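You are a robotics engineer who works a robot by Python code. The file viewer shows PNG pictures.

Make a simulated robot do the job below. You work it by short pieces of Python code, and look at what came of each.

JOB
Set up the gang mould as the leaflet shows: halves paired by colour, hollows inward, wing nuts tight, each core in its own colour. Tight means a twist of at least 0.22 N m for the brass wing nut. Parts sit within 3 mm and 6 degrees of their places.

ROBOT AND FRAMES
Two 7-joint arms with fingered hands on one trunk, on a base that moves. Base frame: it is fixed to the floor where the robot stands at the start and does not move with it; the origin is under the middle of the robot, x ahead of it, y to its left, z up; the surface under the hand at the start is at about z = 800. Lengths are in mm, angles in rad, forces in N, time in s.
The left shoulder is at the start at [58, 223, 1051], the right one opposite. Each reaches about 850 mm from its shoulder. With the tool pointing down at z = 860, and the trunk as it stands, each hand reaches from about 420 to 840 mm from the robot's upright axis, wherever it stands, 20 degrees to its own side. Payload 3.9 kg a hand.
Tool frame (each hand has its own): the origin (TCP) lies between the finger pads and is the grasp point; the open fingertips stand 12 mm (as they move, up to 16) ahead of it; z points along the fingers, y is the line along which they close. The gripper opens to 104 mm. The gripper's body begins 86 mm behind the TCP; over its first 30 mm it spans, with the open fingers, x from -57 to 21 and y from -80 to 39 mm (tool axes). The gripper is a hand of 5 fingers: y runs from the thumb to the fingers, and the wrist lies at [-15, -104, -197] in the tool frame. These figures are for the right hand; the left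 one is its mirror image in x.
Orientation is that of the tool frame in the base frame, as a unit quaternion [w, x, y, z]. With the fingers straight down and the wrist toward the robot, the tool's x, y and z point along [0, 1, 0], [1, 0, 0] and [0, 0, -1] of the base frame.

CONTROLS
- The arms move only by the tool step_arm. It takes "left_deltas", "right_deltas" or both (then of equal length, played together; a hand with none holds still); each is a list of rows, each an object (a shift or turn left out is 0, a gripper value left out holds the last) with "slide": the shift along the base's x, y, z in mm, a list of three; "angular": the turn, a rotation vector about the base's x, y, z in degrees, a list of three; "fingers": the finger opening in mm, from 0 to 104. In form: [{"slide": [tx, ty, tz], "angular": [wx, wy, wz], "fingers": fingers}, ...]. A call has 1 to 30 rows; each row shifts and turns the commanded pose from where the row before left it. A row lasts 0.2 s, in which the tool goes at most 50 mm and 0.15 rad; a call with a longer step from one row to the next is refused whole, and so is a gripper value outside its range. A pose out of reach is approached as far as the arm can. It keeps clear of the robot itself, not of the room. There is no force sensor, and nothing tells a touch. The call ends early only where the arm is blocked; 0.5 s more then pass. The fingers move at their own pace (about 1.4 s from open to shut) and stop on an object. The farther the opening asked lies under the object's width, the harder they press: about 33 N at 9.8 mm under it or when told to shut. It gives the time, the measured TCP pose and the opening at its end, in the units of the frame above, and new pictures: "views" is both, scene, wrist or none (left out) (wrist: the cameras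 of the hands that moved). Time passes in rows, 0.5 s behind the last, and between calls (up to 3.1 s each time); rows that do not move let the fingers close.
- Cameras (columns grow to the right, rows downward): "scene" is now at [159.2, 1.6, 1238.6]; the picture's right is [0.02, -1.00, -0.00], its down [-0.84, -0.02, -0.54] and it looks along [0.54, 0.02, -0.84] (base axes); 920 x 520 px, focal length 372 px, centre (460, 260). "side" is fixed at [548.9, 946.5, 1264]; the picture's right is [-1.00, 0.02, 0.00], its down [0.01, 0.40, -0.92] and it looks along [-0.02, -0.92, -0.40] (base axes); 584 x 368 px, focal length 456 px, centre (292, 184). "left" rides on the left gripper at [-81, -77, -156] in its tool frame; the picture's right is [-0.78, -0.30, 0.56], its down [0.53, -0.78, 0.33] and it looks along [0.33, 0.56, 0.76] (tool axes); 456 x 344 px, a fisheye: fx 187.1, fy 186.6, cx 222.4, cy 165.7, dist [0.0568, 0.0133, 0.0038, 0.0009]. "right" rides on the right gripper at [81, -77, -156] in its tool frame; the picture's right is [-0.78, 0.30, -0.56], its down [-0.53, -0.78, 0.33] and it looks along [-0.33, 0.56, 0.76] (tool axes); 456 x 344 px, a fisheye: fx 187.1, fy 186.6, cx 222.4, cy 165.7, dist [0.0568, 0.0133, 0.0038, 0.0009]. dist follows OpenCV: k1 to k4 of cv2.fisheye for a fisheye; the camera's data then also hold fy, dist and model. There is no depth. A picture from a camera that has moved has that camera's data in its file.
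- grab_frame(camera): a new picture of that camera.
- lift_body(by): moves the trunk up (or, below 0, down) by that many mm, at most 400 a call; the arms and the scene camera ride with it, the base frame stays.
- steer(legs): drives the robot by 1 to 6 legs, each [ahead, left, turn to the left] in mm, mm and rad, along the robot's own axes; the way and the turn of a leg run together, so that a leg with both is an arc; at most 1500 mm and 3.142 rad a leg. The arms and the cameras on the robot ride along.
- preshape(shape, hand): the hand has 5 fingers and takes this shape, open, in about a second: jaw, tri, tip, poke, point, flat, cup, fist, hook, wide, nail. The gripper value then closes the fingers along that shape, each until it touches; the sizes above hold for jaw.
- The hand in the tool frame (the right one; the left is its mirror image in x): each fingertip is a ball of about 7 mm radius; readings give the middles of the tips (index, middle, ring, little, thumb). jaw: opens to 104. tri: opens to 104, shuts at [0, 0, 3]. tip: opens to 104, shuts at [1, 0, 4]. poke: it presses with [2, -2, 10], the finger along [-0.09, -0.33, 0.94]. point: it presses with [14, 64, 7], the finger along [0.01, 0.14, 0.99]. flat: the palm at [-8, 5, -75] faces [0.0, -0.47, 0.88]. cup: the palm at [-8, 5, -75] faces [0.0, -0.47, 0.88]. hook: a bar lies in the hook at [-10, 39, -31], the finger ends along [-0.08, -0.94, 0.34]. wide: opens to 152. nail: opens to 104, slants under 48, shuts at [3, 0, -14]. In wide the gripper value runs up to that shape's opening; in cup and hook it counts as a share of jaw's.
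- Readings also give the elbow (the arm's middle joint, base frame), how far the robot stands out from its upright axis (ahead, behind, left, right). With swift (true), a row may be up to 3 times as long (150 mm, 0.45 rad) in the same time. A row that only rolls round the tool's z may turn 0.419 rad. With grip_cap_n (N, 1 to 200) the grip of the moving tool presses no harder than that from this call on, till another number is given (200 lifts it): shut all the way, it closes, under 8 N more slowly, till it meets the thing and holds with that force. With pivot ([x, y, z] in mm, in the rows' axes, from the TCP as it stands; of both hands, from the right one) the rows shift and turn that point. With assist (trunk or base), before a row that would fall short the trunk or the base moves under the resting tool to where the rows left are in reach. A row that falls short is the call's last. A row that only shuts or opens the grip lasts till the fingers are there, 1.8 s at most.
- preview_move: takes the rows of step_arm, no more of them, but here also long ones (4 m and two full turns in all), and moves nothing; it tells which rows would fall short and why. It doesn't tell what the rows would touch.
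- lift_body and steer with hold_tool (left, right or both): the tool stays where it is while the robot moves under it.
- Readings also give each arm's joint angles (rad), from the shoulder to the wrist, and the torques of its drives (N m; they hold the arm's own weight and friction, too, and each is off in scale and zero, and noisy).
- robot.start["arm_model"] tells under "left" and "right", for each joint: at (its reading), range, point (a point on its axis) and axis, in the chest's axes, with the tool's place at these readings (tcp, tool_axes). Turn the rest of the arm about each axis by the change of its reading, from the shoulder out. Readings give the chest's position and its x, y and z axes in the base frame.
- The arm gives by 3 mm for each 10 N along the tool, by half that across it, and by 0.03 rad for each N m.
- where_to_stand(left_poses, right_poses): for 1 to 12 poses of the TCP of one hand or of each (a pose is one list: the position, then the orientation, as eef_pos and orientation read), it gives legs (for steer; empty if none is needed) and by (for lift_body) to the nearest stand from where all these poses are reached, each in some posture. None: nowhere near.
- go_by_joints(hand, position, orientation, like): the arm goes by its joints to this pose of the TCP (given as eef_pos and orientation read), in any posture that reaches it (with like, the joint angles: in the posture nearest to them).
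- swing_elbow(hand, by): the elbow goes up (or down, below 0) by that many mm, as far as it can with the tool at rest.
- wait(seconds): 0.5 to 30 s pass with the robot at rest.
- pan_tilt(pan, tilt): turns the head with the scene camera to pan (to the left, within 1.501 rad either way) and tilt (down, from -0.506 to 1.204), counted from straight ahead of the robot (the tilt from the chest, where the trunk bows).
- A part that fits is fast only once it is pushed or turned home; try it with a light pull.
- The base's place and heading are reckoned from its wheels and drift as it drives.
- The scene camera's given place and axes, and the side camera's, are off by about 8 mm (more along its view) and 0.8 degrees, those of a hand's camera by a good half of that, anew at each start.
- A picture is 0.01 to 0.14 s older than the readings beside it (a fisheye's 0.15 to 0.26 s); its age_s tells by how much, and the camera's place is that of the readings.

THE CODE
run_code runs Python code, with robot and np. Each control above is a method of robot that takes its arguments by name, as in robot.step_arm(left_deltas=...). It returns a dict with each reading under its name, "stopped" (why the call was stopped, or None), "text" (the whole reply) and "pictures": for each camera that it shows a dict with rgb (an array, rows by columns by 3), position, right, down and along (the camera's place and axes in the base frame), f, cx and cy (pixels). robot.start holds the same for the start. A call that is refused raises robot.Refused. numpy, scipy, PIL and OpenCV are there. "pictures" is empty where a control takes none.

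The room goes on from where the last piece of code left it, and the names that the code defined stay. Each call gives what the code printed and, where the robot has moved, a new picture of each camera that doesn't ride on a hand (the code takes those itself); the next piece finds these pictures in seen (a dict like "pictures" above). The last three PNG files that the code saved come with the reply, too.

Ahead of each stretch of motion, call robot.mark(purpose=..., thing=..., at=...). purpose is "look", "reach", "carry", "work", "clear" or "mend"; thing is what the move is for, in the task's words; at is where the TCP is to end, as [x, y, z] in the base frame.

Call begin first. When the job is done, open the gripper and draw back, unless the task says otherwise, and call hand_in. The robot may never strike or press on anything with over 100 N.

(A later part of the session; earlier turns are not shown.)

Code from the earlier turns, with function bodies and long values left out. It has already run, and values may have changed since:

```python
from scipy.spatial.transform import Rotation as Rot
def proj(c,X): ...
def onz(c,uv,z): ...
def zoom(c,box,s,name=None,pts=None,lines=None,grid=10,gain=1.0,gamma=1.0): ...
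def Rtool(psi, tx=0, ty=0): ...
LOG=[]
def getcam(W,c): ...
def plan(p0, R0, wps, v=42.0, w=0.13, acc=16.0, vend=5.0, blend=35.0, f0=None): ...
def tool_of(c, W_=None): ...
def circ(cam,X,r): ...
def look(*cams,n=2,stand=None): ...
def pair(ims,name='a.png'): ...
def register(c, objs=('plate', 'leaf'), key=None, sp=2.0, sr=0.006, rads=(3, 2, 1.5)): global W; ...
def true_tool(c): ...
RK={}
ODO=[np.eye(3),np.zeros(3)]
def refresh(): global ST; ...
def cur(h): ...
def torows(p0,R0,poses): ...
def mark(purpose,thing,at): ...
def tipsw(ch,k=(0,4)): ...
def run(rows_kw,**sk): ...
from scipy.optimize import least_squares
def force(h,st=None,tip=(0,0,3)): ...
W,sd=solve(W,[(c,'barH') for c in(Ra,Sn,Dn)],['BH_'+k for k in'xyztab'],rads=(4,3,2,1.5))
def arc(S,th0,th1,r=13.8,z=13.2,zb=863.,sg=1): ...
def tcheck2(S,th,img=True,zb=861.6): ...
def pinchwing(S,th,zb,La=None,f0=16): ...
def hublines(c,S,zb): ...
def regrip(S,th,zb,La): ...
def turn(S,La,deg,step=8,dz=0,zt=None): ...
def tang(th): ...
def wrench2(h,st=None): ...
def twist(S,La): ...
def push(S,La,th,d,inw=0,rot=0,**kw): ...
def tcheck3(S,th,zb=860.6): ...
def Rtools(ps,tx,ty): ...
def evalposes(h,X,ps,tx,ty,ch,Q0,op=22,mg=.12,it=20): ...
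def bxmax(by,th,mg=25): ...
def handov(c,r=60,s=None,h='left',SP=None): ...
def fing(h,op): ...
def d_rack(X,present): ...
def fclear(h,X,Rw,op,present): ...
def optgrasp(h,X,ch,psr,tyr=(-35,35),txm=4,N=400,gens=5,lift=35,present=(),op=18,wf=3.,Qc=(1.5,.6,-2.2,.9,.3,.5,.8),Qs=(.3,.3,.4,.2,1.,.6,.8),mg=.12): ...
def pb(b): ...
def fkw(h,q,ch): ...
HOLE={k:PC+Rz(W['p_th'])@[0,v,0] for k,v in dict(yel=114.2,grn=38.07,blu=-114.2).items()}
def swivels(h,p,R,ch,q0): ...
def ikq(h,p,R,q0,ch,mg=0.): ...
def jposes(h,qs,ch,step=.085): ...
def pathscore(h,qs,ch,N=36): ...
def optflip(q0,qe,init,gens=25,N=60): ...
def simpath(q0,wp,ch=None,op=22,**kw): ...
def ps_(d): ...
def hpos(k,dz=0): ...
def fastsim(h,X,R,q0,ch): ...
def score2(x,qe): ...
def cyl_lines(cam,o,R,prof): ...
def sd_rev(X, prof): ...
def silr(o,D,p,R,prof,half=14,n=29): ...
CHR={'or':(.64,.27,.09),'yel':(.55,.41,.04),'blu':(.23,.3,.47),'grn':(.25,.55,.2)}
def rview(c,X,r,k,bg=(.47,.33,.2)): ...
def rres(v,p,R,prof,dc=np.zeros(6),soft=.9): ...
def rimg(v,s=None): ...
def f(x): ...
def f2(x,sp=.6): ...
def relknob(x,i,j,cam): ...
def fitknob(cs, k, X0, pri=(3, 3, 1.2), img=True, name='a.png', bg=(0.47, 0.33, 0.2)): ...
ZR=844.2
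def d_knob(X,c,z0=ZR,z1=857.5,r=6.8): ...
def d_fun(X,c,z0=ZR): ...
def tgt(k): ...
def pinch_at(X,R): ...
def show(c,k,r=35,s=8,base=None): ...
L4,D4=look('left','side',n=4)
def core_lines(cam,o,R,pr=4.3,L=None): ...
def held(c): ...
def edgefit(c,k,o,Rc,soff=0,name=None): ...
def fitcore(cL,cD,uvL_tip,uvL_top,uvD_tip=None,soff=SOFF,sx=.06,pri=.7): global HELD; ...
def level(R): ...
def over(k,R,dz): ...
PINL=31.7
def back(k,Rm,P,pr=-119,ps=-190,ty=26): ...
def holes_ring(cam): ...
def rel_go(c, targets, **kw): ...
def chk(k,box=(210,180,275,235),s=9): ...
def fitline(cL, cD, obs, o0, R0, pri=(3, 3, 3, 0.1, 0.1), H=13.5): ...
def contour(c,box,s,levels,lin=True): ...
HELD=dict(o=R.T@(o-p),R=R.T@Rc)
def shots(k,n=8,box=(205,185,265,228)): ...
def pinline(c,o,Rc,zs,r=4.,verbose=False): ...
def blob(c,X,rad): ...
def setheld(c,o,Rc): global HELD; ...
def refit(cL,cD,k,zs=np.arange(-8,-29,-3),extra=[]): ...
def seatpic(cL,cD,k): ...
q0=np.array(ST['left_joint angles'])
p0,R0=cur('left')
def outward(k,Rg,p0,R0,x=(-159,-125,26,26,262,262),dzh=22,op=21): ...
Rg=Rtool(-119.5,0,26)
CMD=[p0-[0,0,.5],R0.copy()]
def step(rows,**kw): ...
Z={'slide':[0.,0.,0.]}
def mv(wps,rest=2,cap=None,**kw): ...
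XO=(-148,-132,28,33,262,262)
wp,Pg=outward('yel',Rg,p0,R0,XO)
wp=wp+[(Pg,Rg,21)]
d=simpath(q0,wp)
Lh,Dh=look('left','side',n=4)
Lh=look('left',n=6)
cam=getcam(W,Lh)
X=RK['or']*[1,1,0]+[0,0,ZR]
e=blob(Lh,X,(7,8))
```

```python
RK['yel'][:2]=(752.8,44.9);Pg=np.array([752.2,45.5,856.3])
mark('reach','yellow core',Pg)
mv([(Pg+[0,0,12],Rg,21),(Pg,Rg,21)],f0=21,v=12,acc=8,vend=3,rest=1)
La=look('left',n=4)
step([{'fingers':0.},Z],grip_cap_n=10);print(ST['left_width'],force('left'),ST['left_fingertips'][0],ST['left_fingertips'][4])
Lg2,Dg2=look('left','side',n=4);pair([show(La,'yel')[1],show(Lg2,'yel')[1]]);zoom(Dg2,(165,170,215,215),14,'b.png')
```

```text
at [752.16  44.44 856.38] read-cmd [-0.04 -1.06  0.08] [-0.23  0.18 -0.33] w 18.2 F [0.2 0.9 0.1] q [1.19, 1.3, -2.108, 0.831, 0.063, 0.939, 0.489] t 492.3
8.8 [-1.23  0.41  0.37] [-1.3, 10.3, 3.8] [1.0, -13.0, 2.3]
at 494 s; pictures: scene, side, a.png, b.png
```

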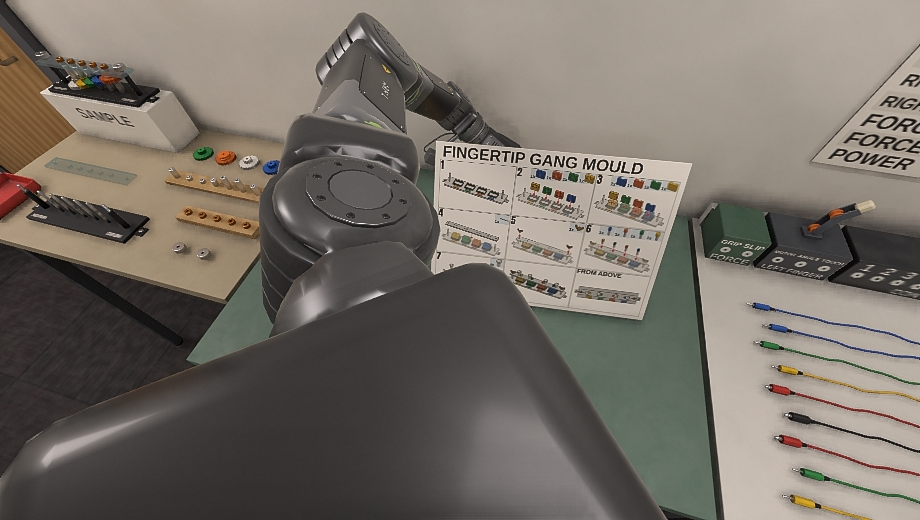

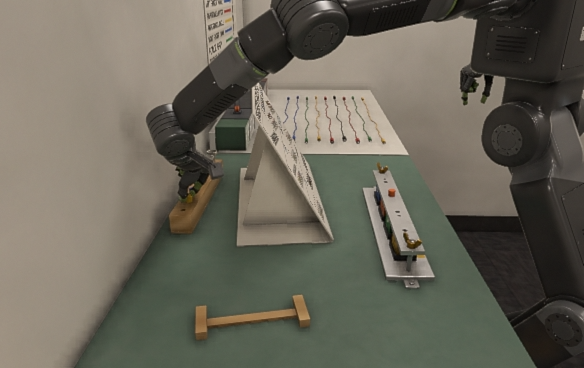

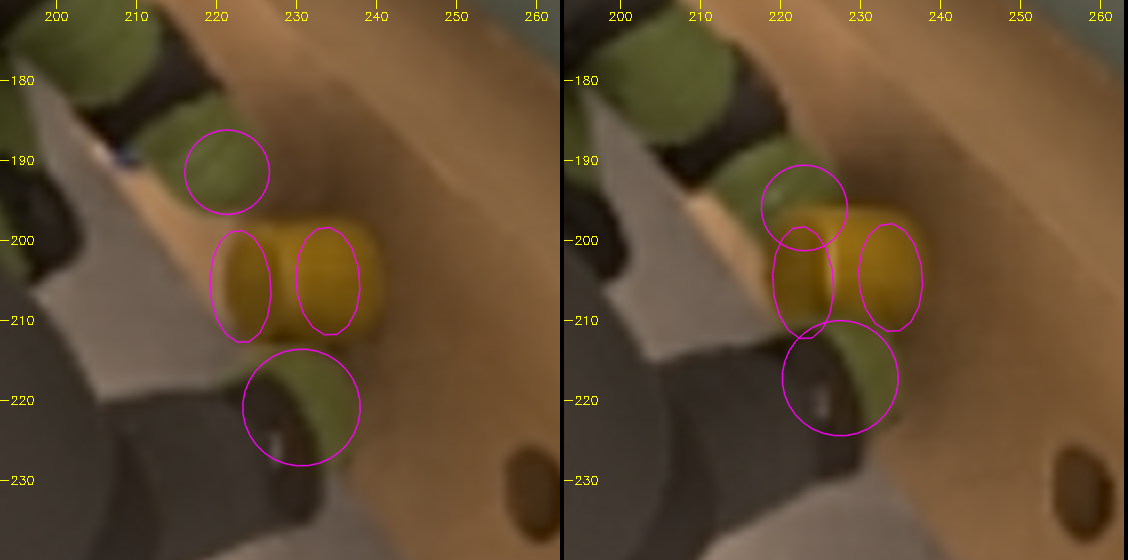

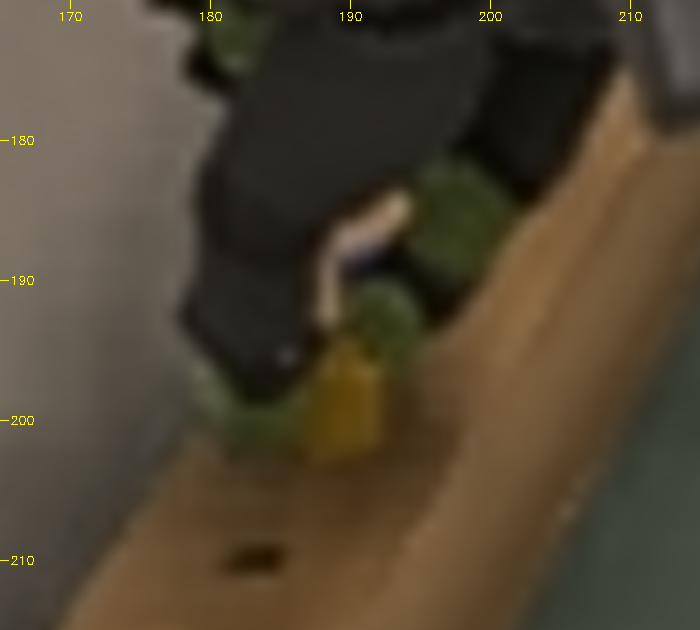

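```python
Lg2,Dg2=look('left','side',n=10)
bx=(203,180,248,230);pair([zoom(L4,bx,12,gamma=.7,grid=5),zoom(Lg2,bx,12,gamma=.7,grid=5)])
pair([zoom(D4,(168,190,196,218),19,gamma=.7,grid=5),zoom(Dg2,(173,182,201,210),19,gamma=.7,grid=5)],'b.png')
print(tool_of(Lg2)[0],tipsw(Lg2)-RK['yel'],tipsw(Lg2).mean(0)-RK['yel'])
cam=getcam(W,Lg2);X=RK['or']*[1,1,0]+[0,0,ZR];e=blob(Lg2,X,(7,8));print('hole px err',e,onz(cam,proj(cam,X)[0]+e,ZR))
print([ (s['time_s'],s['left_width'],s['left_fingertips'][0],s['left_fingertips'][4]) for s in LOG[-16:]])
```

```text
[752.56  44.69 856.2 ] [[-4.94 -9.41 -4.93]
 [ 7.87 10.12 -2.69]] [ 1.47  0.35 -3.81]
hole px err [0.05 1.14] [755.61  87.34 844.2 ]
[(466.3, 18.8, [-0.9, 11.6, 2.3], [0.9, -13.9, 1.4]), (467.2, 19.6, [-1.4, 13.7, 3.1], [0.5, -16.0, 1.6]), (468.0, 13.0, [-0.8, 11.4, 4.3], [-0.6, -14.8, 1.7]), (469.5, 12.3, [-0.8, 11.4, 4.3], [-0.4, -14.7, 2.6]), (475.1, 13.0, [-1.1, 10.3, 3.1], [-0.4, -14.7, 2.6]), (476.6, 9.1, [-1.1, 8.1, 2.6], [1.2, -11.6, 2.9]), (477.9, 8.8, [-1.1, 8.1, 2.6], [-0.5, -11.6, 2.8]), (478.6, 8.8, [-1.1, 8.1, 2.6], [-0.5, -11.6, 2.8]), (479.7, 8.8, [-0.8, 9.2, 2.7], [-0.5, -11.6, 2.8]), (480.8, 8.8, [-0.8, 9.2, 2.7], [-0.5, -11.6, 2.8]), (482.9, 8.6, [-0.8, 9.2, 2.7], [-0.5, -11.6, 2.8]), (484.3, 8.5, [-2.4, 7.9, 3.4], [0.0, -12.5, 3.2]), (485.4, 19.2, [-1.1, 15.9, 4.0], [1.2, -19.1, 3.0]), (491.4, 18.2, [-1.1, 15.9, 4.0], [-0.7, -17.7, 2.7]), (492.3, 18.2, [-1.1, 15.9, 4.0], [-0.7, -17.7, 2.7]), (493.8, 8.8, [-1.3, 10.3, 3.8], [1.0, -13.0, 2.3])]
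at 494 s; pictures: a.png, b.png
```

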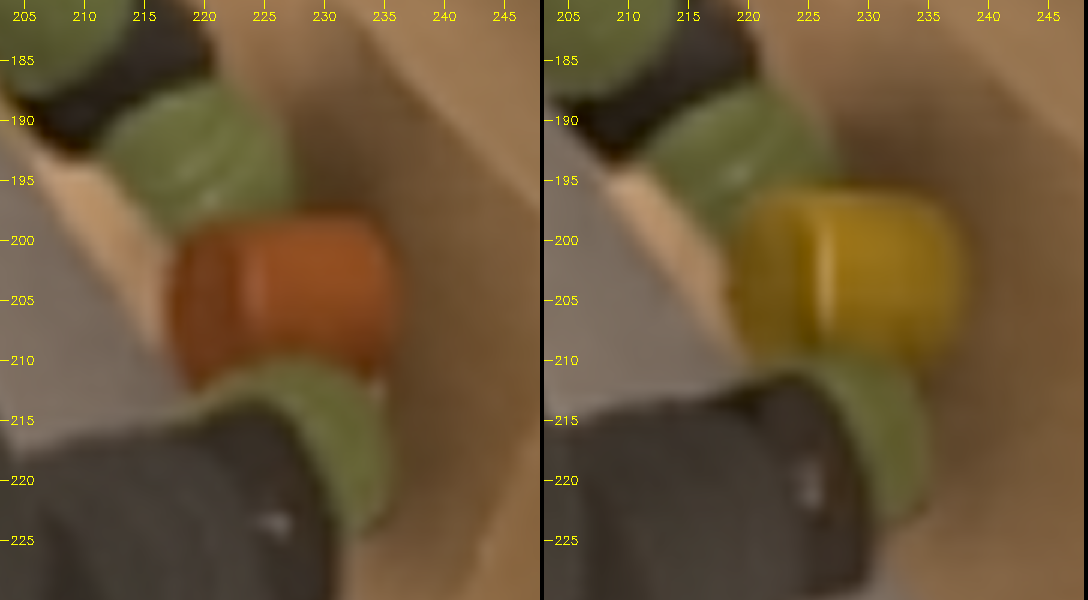

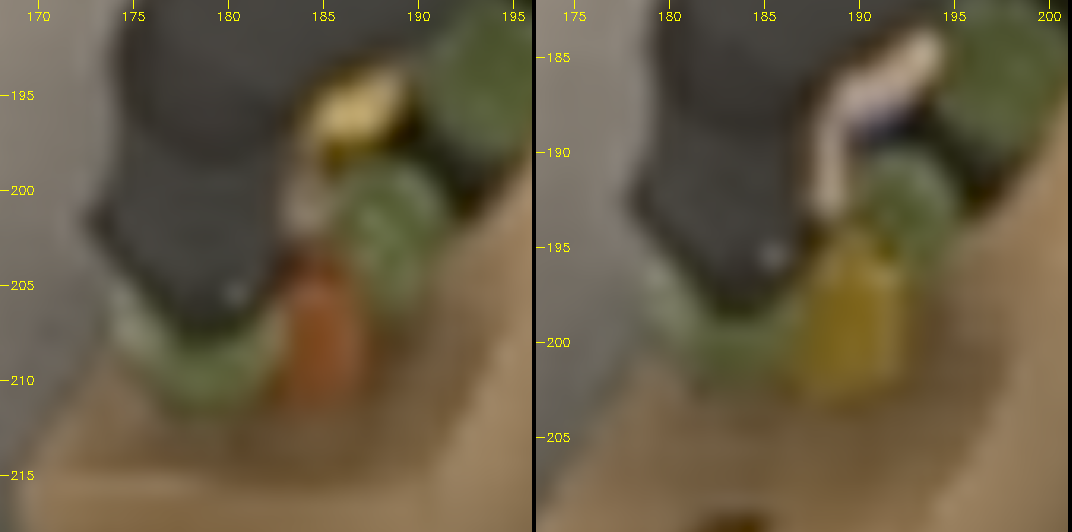

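```python
mark('carry','yellow core',hpos('yel'))
mv([(CMD[0]+[0,0,20],CMD[1])],v=8,acc=6,vend=5,rest=2)
Lg3,Dg3=look('left','side',n=8);print(ST['left_fingertips'][0],ST['left_fingertips'][4])
bx=(203,180,263,230);pair([zoom(Lg2,bx,9,gamma=.7,grid=5),zoom(Lg3,bx,9,gamma=.7,grid=5)])
zoom(Dg3,(170,172,205,212),22,'b.png',gamma=.7,grid=5);
```

```text
at [752.62  45.04 876.03] read-cmd [ 0.42 -0.46 -0.27] [-0.26  0.2  -0.29] w 8.4 F [0.1 0.5 0.5] q [1.274, 1.353, -2.114, 0.899, -0.03, 0.925, 0.55] t 495.0
[-1.3, 10.3, 3.8] [-0.2, -11.9, 2.5]
at 495 s; pictures: scene, side, a.png, b.png
```

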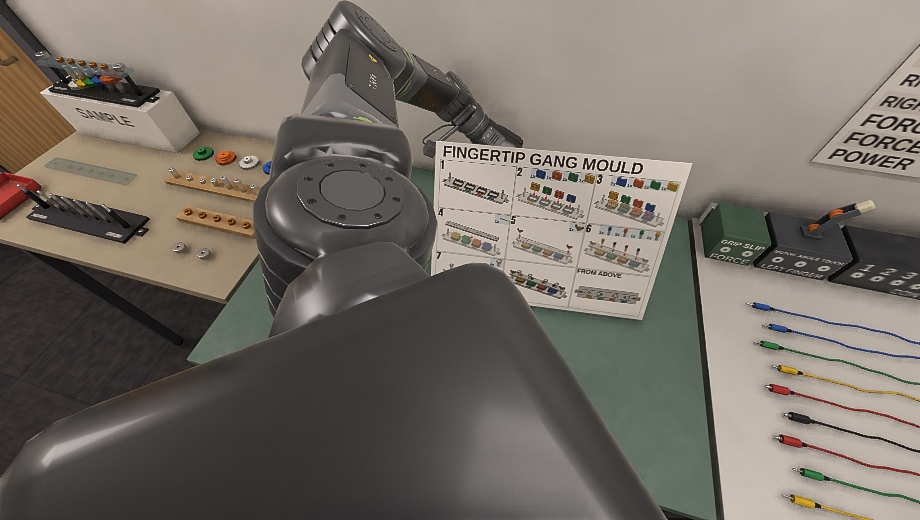

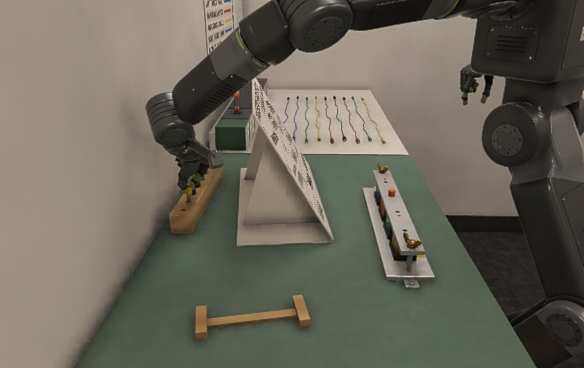

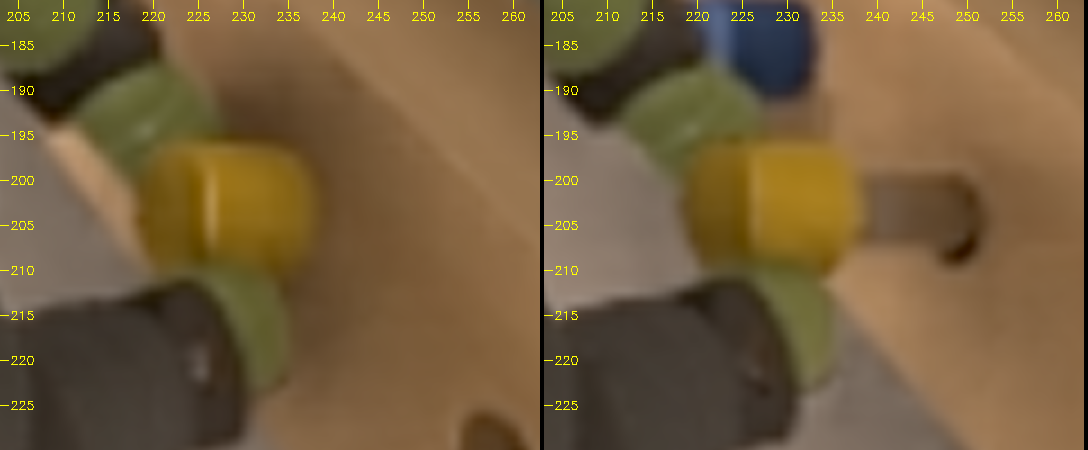

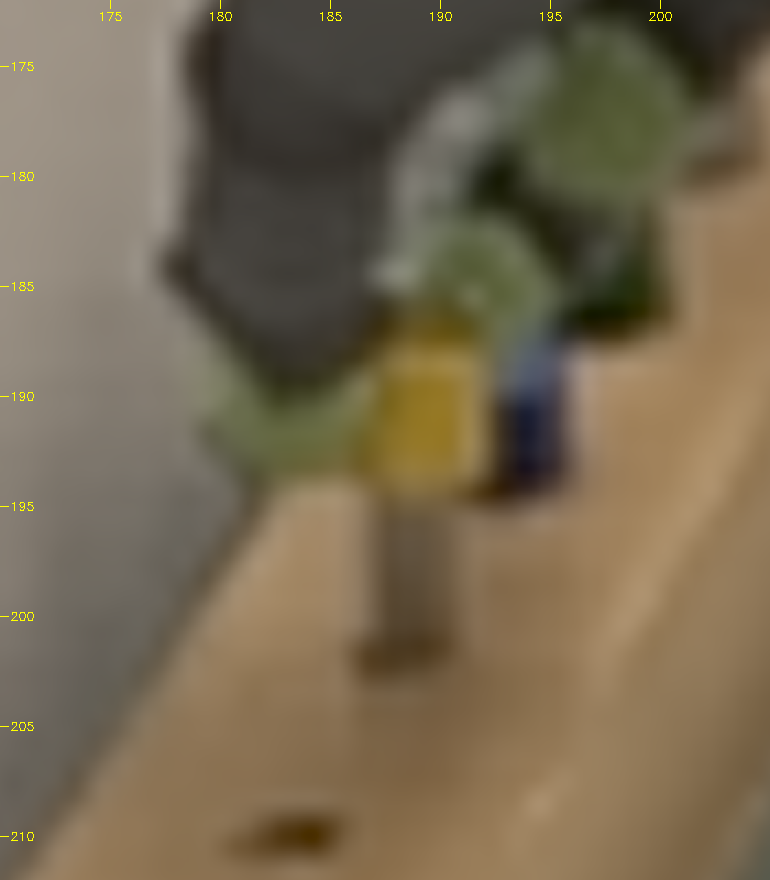

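```python
cam=getcam(W,Lg3);Hh=onz(cam,(248.6,204.4),ZR);print('rack hole',Hh)
o0=Hh+[-.8,-.4,19.8];o,Rc=fitline(Lg3,None,[('L','top',(222.4,203.3),.4),('L','line',(243,203.2),.3)],o0,np.eye(3),pri=(.7,.7,.7,.02,.02));print(o,Rc[:,2]);setheld(Lg3,o,Rc);print(HELD['o'])
def back(k,Rm,P,ps=-190,first=True):
    R=lambda s,ty=26:Rtool(s,0,ty);p=CMD[0];zt=(906 if k[0]!='f' else 925);wp=[(np.r_[p[:2],zt-4],CMD[1])]
    if p[1]<20:wp.append((np.r_[p[0]-3,p[1]+40,zt+10],CMD[1]))
    return wp+[((735,135,zt+11),CMD[1]),((680,262,zt+22),R(-122,24)),((500,262,zt+38),R((-119+ps)/2-8)),(P+[12,10,20],Rm),(P,Rm)]
q0=np.array(ST['left_joint angles'])
for ps in(-180,-190):
    Rm=level(Rtool(ps,0,26));Pm=over('yel',Rm,44);wp=back('yel',Rm,Pm,ps);d=simpath(q0,wp,op=10);print(ps,ps_(d));print('   ',ps_(simpath(d['q'],[(over('yel',Rm,0),Rm)],op=10)))
```

```text
rack hole [753.39  45.87 844.2 ]
res [ 0.2  1.2 -0.2 -1.3 -1.   0.2  0.6 -0.8] sd [0.39 0.54 0.48 0.02 0.02]
[751.69  44.78 864.15] [-0.02 -0.01  1.  ]
[-5.81  0.62 10.39]
-180 n 21 err 0.0 arm 49 leaf 58 wall 27 self 170 margin 0.30(j2) q [ 1.1   2.22 -2.14  2.12 -0.95  1.05  0.07]
    n 3 err 0.0 arm 162 leaf 127 wall 337 self 177 margin 0.25(j3) q [ 1.19  2.11 -2.32  2.03 -0.94  0.95  0.03]
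-190 n 22 err 0.0 arm 49 leaf 59 wall 27 self 175 margin 0.35(j2) q [ 1.09  2.17 -2.1   2.13 -1.03  1.11  0.06]
    n 3 err 0.0 arm 142 leaf 112 wall 326 self 182 margin 0.30(j3) q [ 1.15  2.04 -2.26  2.04 -1.02  0.99  0.01]
at 495 s; pictures: none, as the robot has not moved
```

```python
mark('carry','yellow core',over('yel',Rm,0))
mv(wp,v=40,blend=25,rest=2)
def shots(k,n=8,box=(212,185,272,228),s=15):
    cL,cD=look('left','side',n=n);register(cL,objs=('bar',),sp=1.5,sr=.004)
    o,Rc=held(cL);print('model base-hole',o-HOLE[k],'axis',Rc[:,2],'w',ST['left_width'],'F',force('left'),'true-cmd',true_tool(cL)[0]-CMD[0])
    ln=core_lines if k[0]!='f' else fun_lines
    u=proj(getcam(W,cD),HOLE[k])[0].round();bx=(u[0]-13,u[1]-34,u[0]+13,u[1]+6)
    pair([zoom(cL,box,s,gamma=.9,grid=5),zoom(cD,bx,16,grid=5)])
    pair([zoom(cL,box,s,gamma=.9,grid=5,lines=ln(getcam(W,cL),o,Rc)+holes_ring(getcam(W,cL))),zoom(cD,bx,16,grid=5,lines=ln(getcam(W,cD),o,Rc)+holes_ring(getcam(W,cD)))],'b.png');return cL,cD
Ly,Dy=shots('yel')
```

```text
at [325.24 207.11 914.8 ] read-cmd [-0.85  0.11 -1.61] [ 0.04  0.35 -0.07] w 8.4 F [1.4 0.8 1.6] q [1.079, 2.157, -2.105, 2.126, -1.021, 1.098, 0.045] t 500.9
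L459/bar:175:0.10
L459 shift [-0.35 -0.64  1.  ] rot [-0.19  0.06 -0.06]
model base-hole [-1.53 -0.77 43.9 ] axis [0.01 0.   1.  ] w 8.4 F [1.35 0.82 1.61] true-cmd [-1.45 -0.75 -0.11]
at 501 s; pictures: scene, side, a.png, b.png
```

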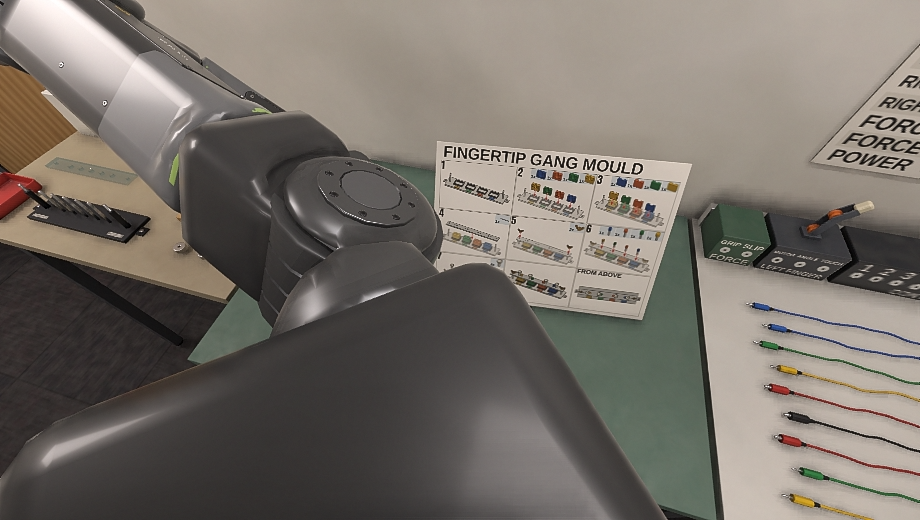

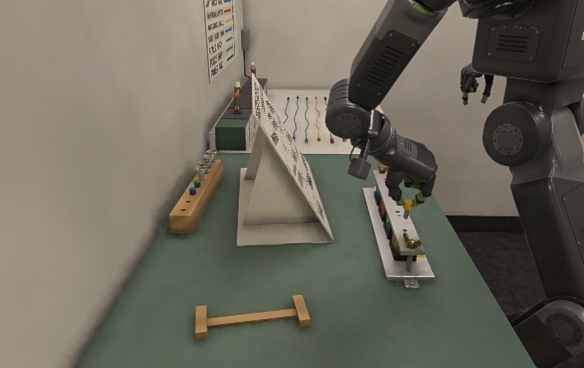

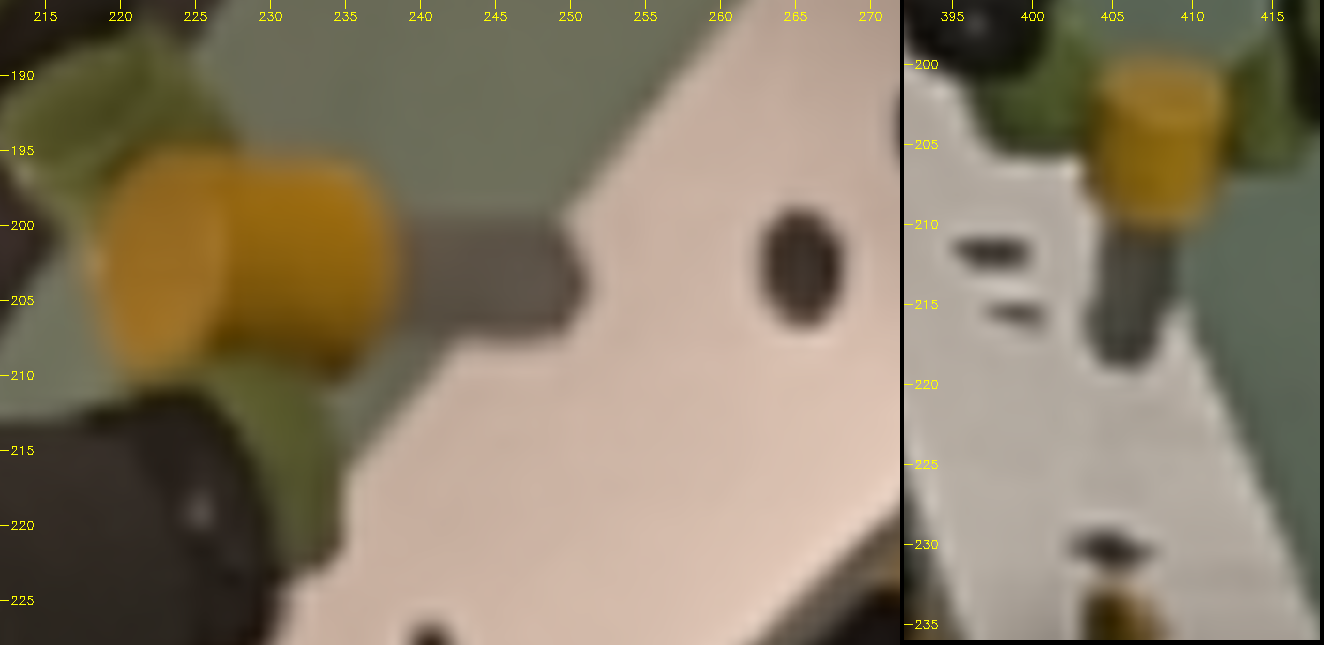

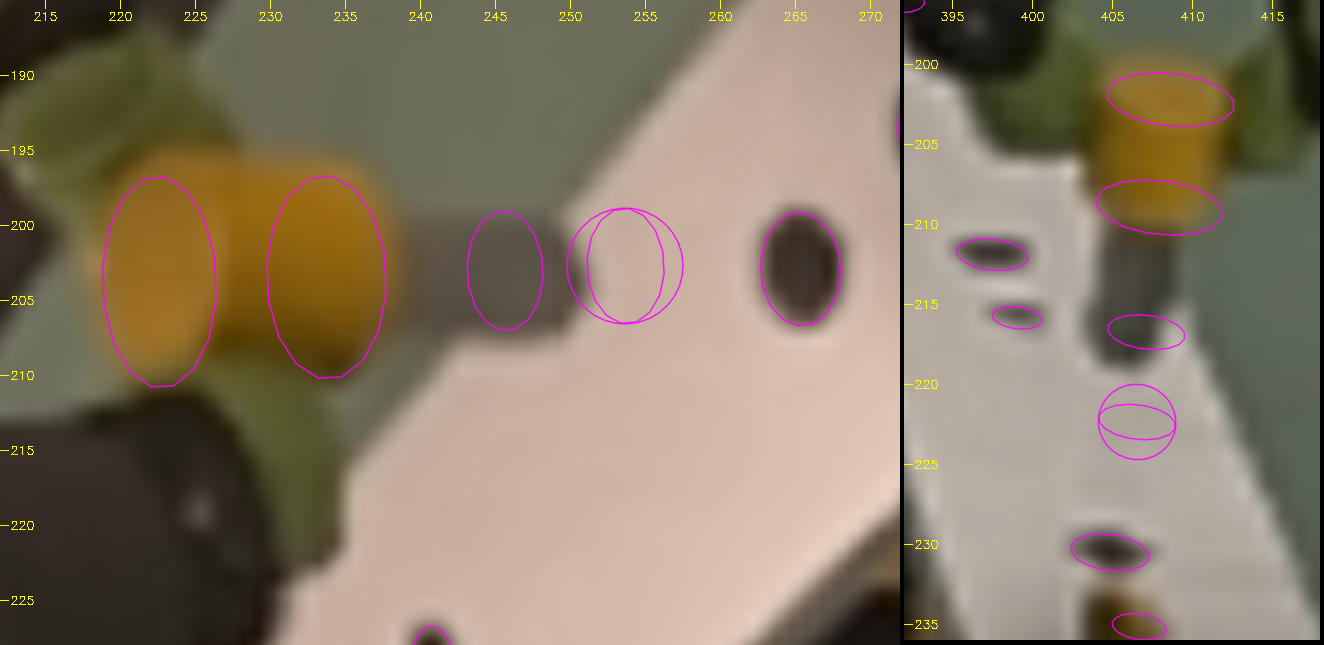

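```python
def fitall(cL,cD,k,obs,pri=(1.2,1.2,1.,.06,.06,.3),zs=None,H=13.5,r=4.,auto=True,its=2):
    global PINL
    cams={'L':getcam(W,cL),'D':getcam(W,cD)};o0,R0=held(cL);L0=PINL
    def pose(x):
        R=Rot.from_rotvec([x[3],x[4],0]).as_matrix();piv=o0+R0[:,2]*7;return piv+R@(o0-piv)+x[:3],R@R0,L0+x[5]
    def f(x,ob):
        o,R,L=pose(x);e=[]
        for n,kind,uv,sg in ob:
            c=cams[n];uv=np.array(uv,float)-([.1,0] if n=='D' else 0)
            if kind=='top':e+=list((proj(c,o+R[:,2]*H)[0]-uv)/sg)
            elif kind=='base':e+=list((proj(c,o)[0]-uv)/sg)
            elif kind=='end':
                X=o-R[:,2]*(L-4.3);u=proj(c,X)[0];d=proj(c,X-R[:,2])[0]-u;d/=np.linalg.norm(d);e.append((((circ(c,X,4.3)-uv)@d).max())/sg)
            else:
                U=proj(c,o+np.linspace(-45,40,171)[:,None]*R[:,2]);i=min(np.linalg.norm(U-uv,axis=1).argmin(),169);d=U[i+1]-U[i];d/=np.linalg.norm(d);v=uv-U[i];e.append((d[0]*v[1]-d[1]*v[0])/sg)
        return np.r_[e,x/np.array(pri)]
    x=np.zeros(6);ob=obs
    for it in range(its+1):
        if it or obs:s=least_squares(f,x,args=(ob,));x=s.x
        if not auto or it==its:break
        o,R,L=pose(x);z=np.arange(-7,-min(L-4.5,(o-HOLE[k])[2]-4),-2.) if zs is None else zs
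        ob=obs+[('L','line',u,.3) for u in pinline(cL,o,R,z,r)]+[('D','line',u,.3) for u in pinline(cD,o,R,z,r)]
    o,R,L=pose(x);PINL=L;setheld(cL,o,R);sd=np.sqrt(np.diag(np.linalg.inv(s.jac.T@s.jac)))
    print('n',len(ob),'rms %.2f'%np.sqrt((s.fun**2).mean()),'dx',x[:3],np.degrees(x[3:5]),'sd',sd[:3],np.degrees(sd[3:5]),'L %.1f'%L);print('base',o-HOLE[k],'axis',R[:,2],'tip',o-R[:,2]*L-HOLE[k]);return o,R
def vis(cL,cD,k,box=(212,185,272,228),s=15,name='b.png'):
    o,Rc=held(cL);ln=core_lines if k[0]!='f' else fun_lines;u=proj(getcam(W,cD),HOLE[k])[0].round();bx=(u[0]-13,u[1]-34,u[0]+13,u[1]+6)
    pair([zoom(cL,box,s,gamma=.9,grid=5,lines=ln(getcam(W,cL),o,Rc)+holes_ring(getcam(W,cL))),zoom(cD,bx,16,grid=5,lines=ln(getcam(W,cD),o,Rc)+holes_ring(getcam(W,cD)))],name)
PINL=21.5
o,Rc=fitall(Ly,Dy,'yel',[('L','top',(222.5,202.4),.4),('L','base',(233.9,202.9),.5),('L','end',(251.3,203.8),.3),('D','top',(408.1,201.8),.4),('D','end',(405.4,219.1),.3),('D','line',(405.7,216),.3),('L','line',(245,203.5),.3)],pri=(1.5,1.5,1.2,.07,.07,3))
vis(Ly,Dy,'yel');print((tipsw(Ly)-o)@Rc)
```

```text
n 16 rms 0.76 dx [1.49 2.88 1.78] [ 0.65 -5.09] sd [0.46 0.63 0.55] [1.91 1.46] L 20.4
base [ 0.59  2.19 45.7 ] axis [-0.08 -0.01  1.  ] tip [ 2.25  2.37 25.38]
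[[ -1.43 -11.23   7.32]
 [  9.99   7.87   6.55]]
at 501 s; pictures: b.png
```

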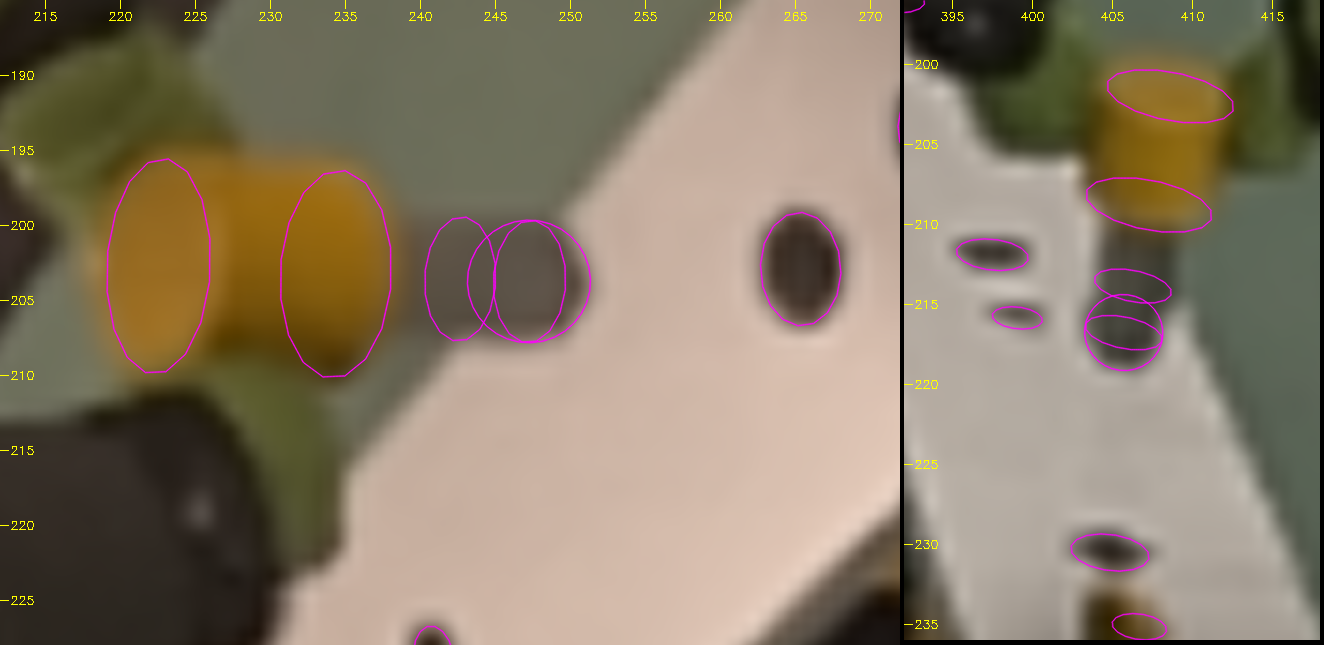

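```python
OFFS=[]
def to(c,k,dz,wts=.7,lev=True,via=None,**kw):
    # bring the held part's base to dz over the hole; the offset true-commanded is averaged over the last stops here
    p,R=true_tool(c);OFFS.append(p-CMD[0]);off=OFFS[-1] if len(OFFS)==1 else wts*OFFS[-1]+(1-wts)*np.mean(OFFS[:-1],0)
    Rn=level(R) if lev else R;Rc_=Rn@R.T@CMD[1];wp=[(over(k,Rn,z)-off,Rc_) for z in([via] if via else [])+[dz]]
    print('move',wp[-1][0]-CMD[0],np.degrees(Rot.from_matrix(Rn@R.T).as_rotvec()));mv(wp,**kw)
mark('work','yellow core',over('yel',CMD[1],0))
to(Ly,'yel',PINL+1.5,v=10,w=.04,acc=6,vend=2.5,rest=2)
Ly2,Dy2=shots('yel');o,Rc=fitall(Ly2,Dy2,'yel',[],pri=(.6,.6,.4,.025,.025,.1))
```

```text
move [  0.24  -2.1  -23.7 ] [-0.5   4.68  0.  ]
at [326.36 205.68 891.82] read-cmd [ 0.03  0.79 -0.89] [-0.05  0.23 -0.17] w 8.4 F [1.5 0.7 0.8] q [1.124, 2.046, -2.189, 2.016, -0.946, 1.119, -0.003] t 502.4
L461/bar:131:0.16
L461 shift [ 0.47 -0.78  0.36] rot [-0.1  -0.01  0.04]
model base-hole [ 2.07  0.53 21.67] axis [-0. -0.  1.] w 8.4 F [1.49 0.69 0.79] true-cmd [ 0.59 -0.22 -0.33]
n 10 rms 0.23 dx [0.   0.04 0.  ] [0.07 0.2 ] sd [0.39 0.44 0.4 ] [1.2  1.13] L 20.4
base [ 2.05  0.58 21.67] axis [ 0. -0.  1.] tip [2.05 0.6  1.28]
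at 502 s; pictures: scene, side, a.png, b.png
```

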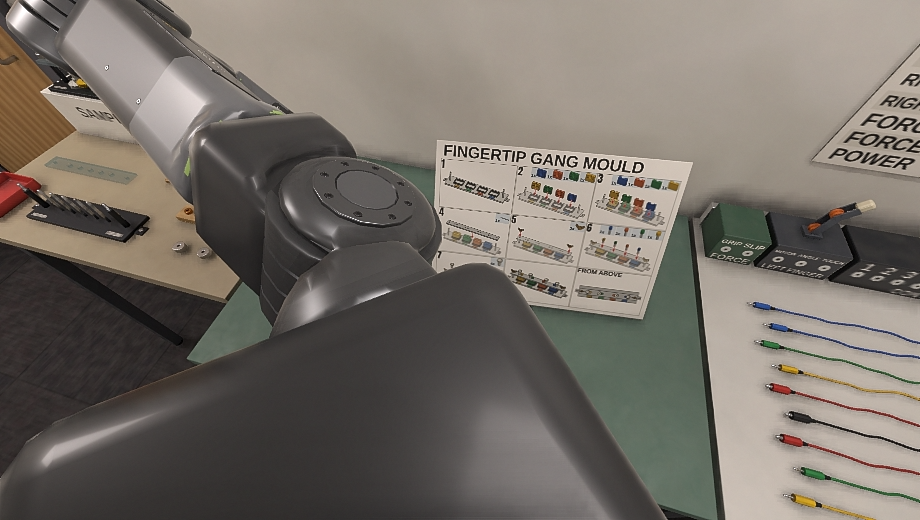

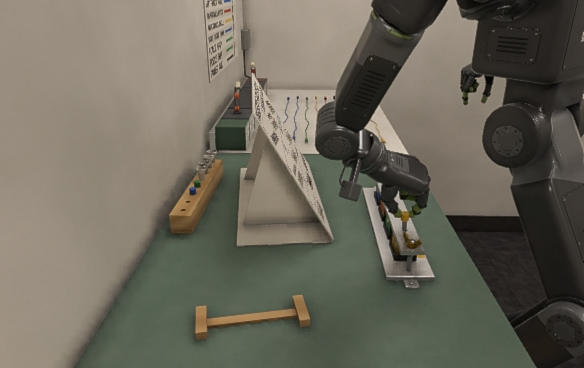

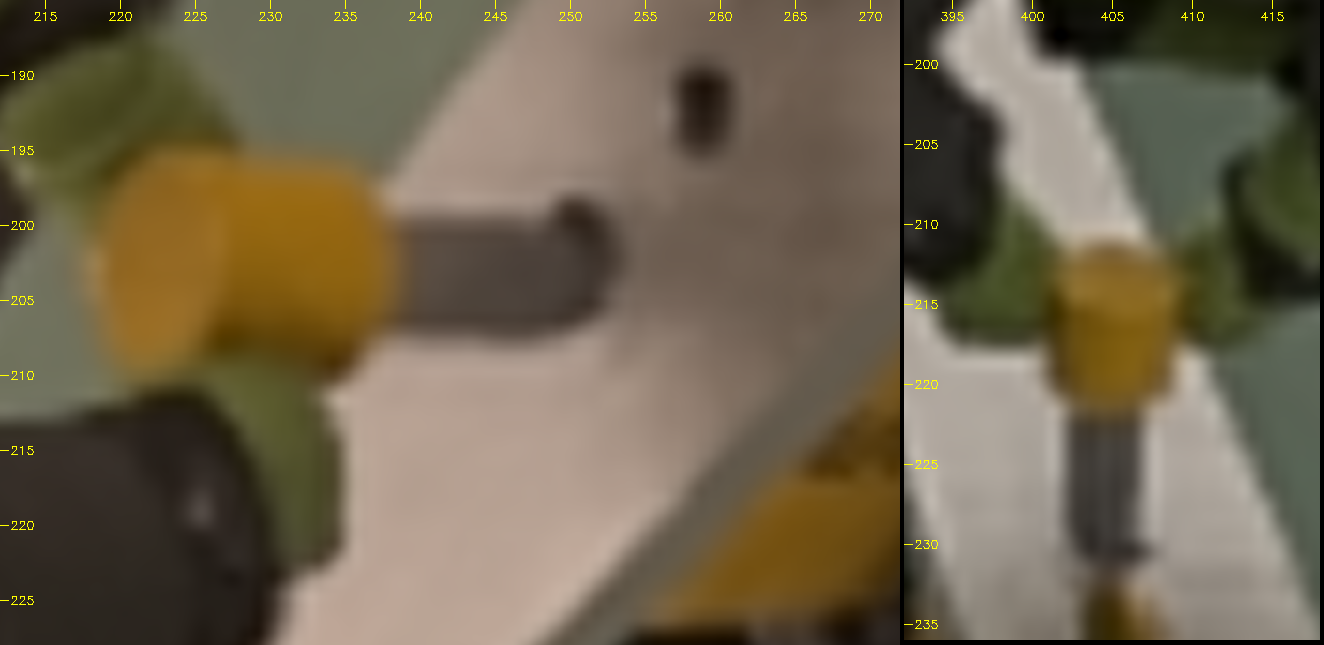

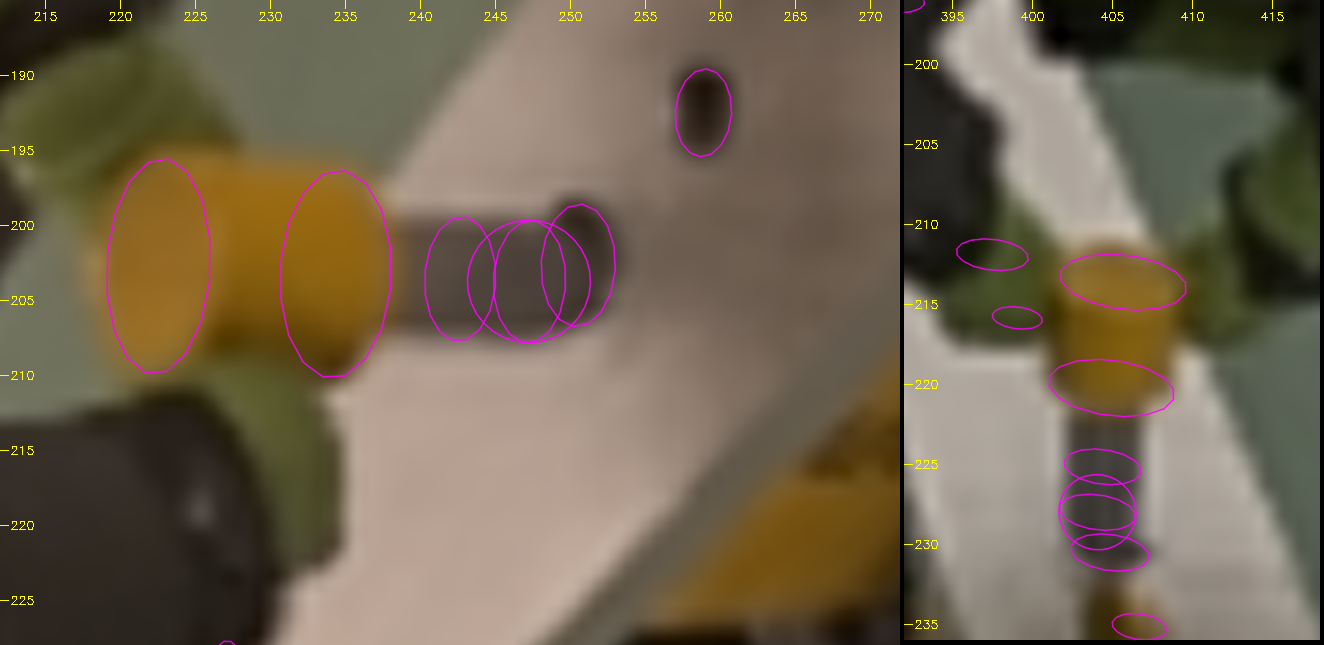

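```python
to(Ly2,'yel',PINL-1.2,wts=.85,lev=False,via=PINL+1.2,v=3,acc=4,vend=2,rest=2)
Ly3,Dy3=shots('yel');o,Rc=fitall(Ly3,Dy3,'yel',[],pri=(.6,.6,.4,.025,.025,.1))
```

```text
move [-1.75 -0.5  -2.51] [0. 0. 0.]
at [326.57 203.73 889.36] read-cmd [ 1.99 -0.67 -0.83] [-0.11  0.13 -0.19] w 8.4 F [1.4 0.7 1.1] q [1.124, 2.039, -2.201, 2.016, -0.946, 1.107, -0.005] t 503.3
L463/bar:131:0.14
L463 shift [-0.54 -0.01  0.36] rot [-0.03  0.04 -0.04]
model base-hole [ 1.03 -0.35 19.14] axis [-0. -0.  1.] w 8.4 F [1.41 0.65 1.06] true-cmd [ 1.31 -0.65 -0.35]
n 10 rms 0.37 dx [0.26 0.32 0.  ] [ 0.76 -0.03] sd [0.39 0.44 0.4 ] [1.2  1.13] L 20.4
base [ 1.3   0.06 19.15] axis [-0.   -0.01  1.  ] tip [ 1.32  0.36 -1.25]
at 503 s; pictures: scene, side, a.png, b.png
```

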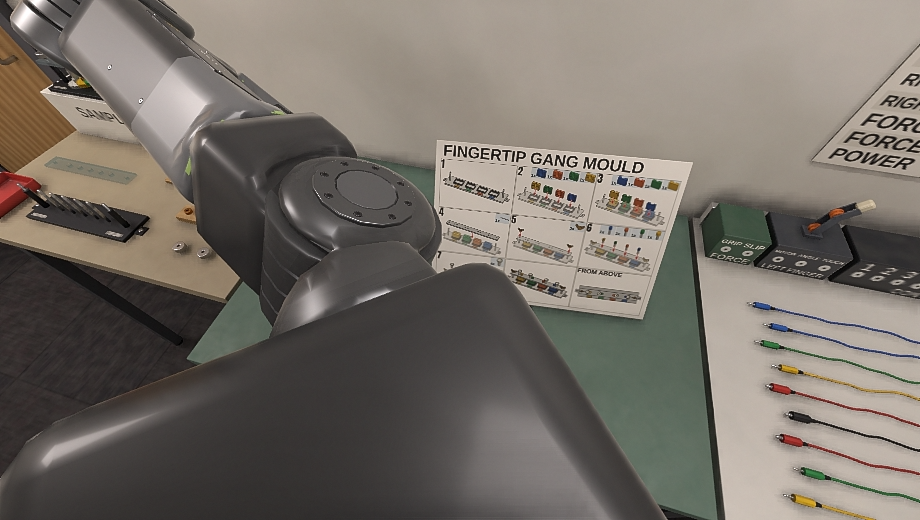

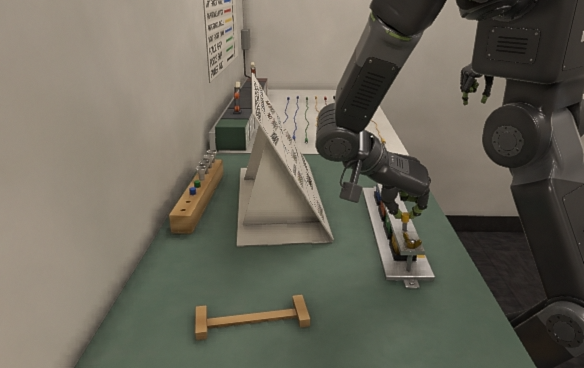

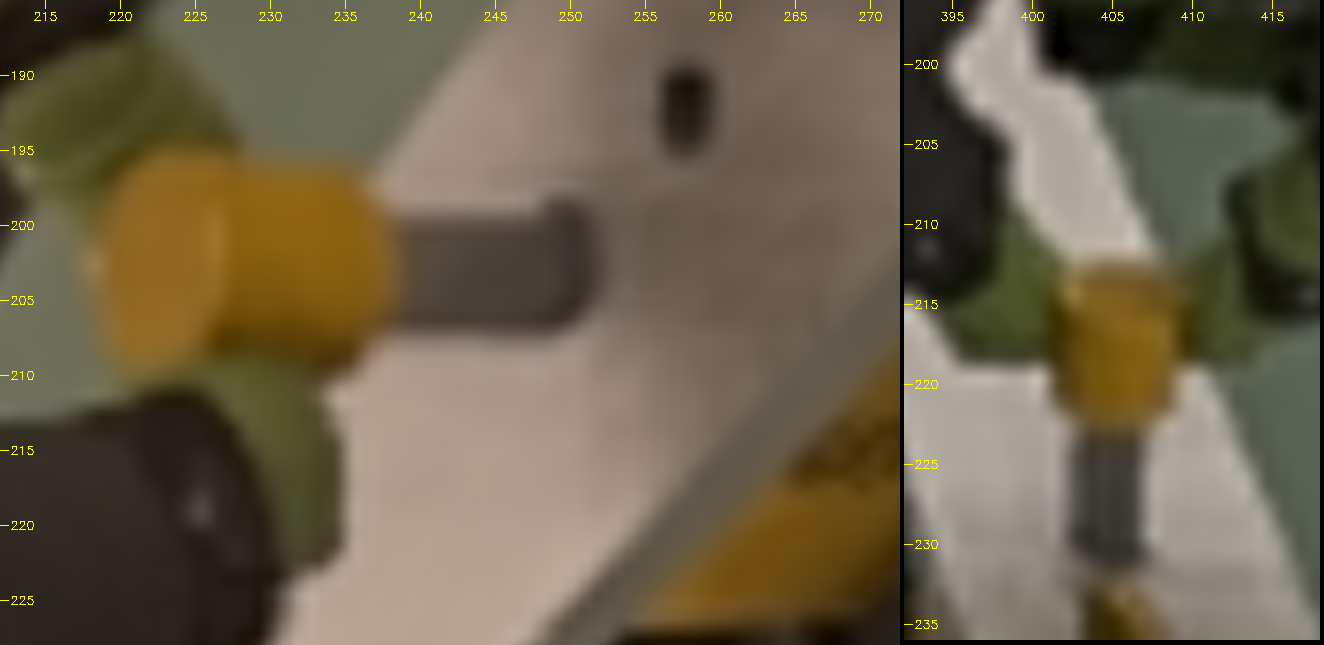

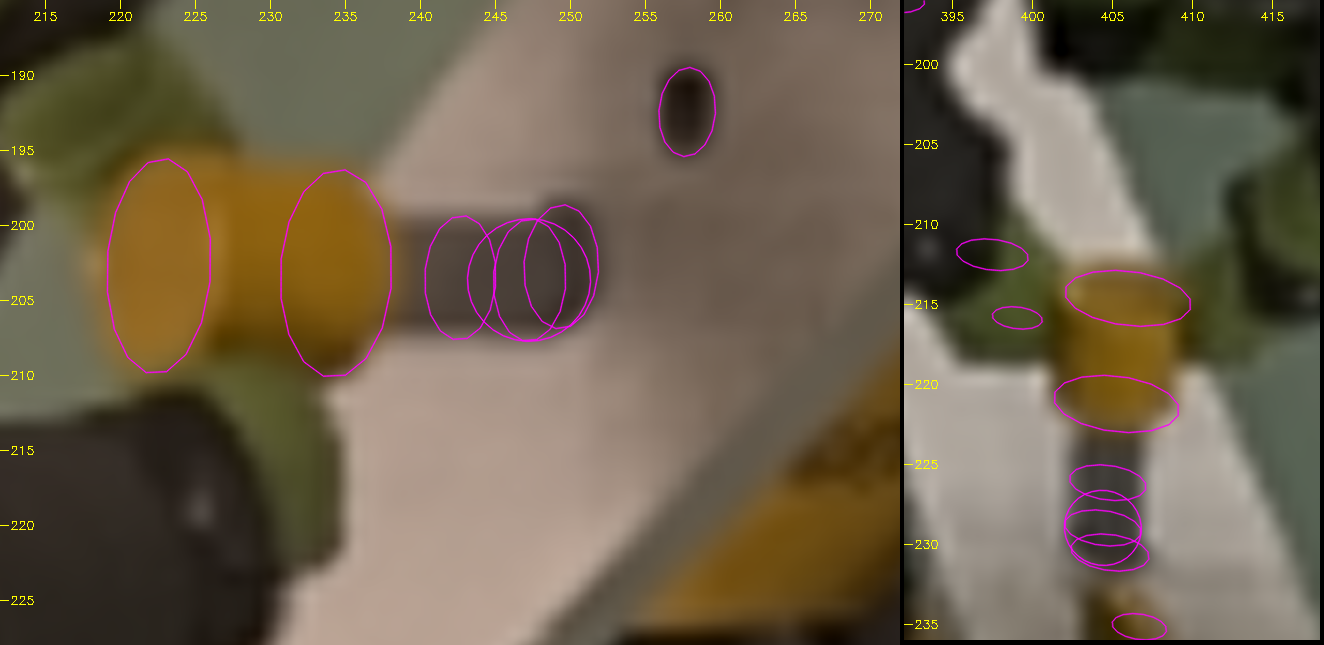

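```python
def knobshift(c1,c2,k):
    out=[]
    for c in(c1,c2):
        im=c['flt'][188:220,208:244];ch_=im/(im.sum(-1,keepdims=True)+1);w=np.exp(-(np.linalg.norm(ch_-CHR[k],axis=-1)/.09)**4);ys,xs=np.mgrid[:32,:36];out.append(np.array([(w*xs).sum(),(w*ys).sum()])/w.sum())
    return out[1]-out[0]
print(knobshift(Ly,Ly3,'yel'))
to(Ly3,'yel',PINL-7.5,wts=1.,lev=False,via=PINL-1.6,v=3,acc=4,vend=2,blend=.5,rest=2)
Ly4,Dy4=shots('yel');print(knobshift(Ly3,Ly4,'yel'))
```

```text
[-0.11 -0.12]
move [-1.3  -0.06 -6.25] [0. 0. 0.]
at [324.26 203.79 882.8 ] read-cmd [ 0.98 -0.55 -1.14] [-0.04  0.18 -0.16] w 8.4 F [1.2 0.7 1.4] q [1.129, 2.019, -2.225, 2.005, -0.942, 1.084, -0.014] t 504.4
L465/bar:111:0.13
L465 shift [-0.09 -0.29  0.62] rot [-0.1   0.03 -0.02]
model base-hole [-0.53 -0.31 12.99] axis [-0.   -0.01  1.  ] w 8.4 F [1.17 0.74 1.36] true-cmd [ 0.79 -0.96 -0.25]
[-0.35  0.24]
at 504 s; pictures: scene, side, a.png, b.png
```

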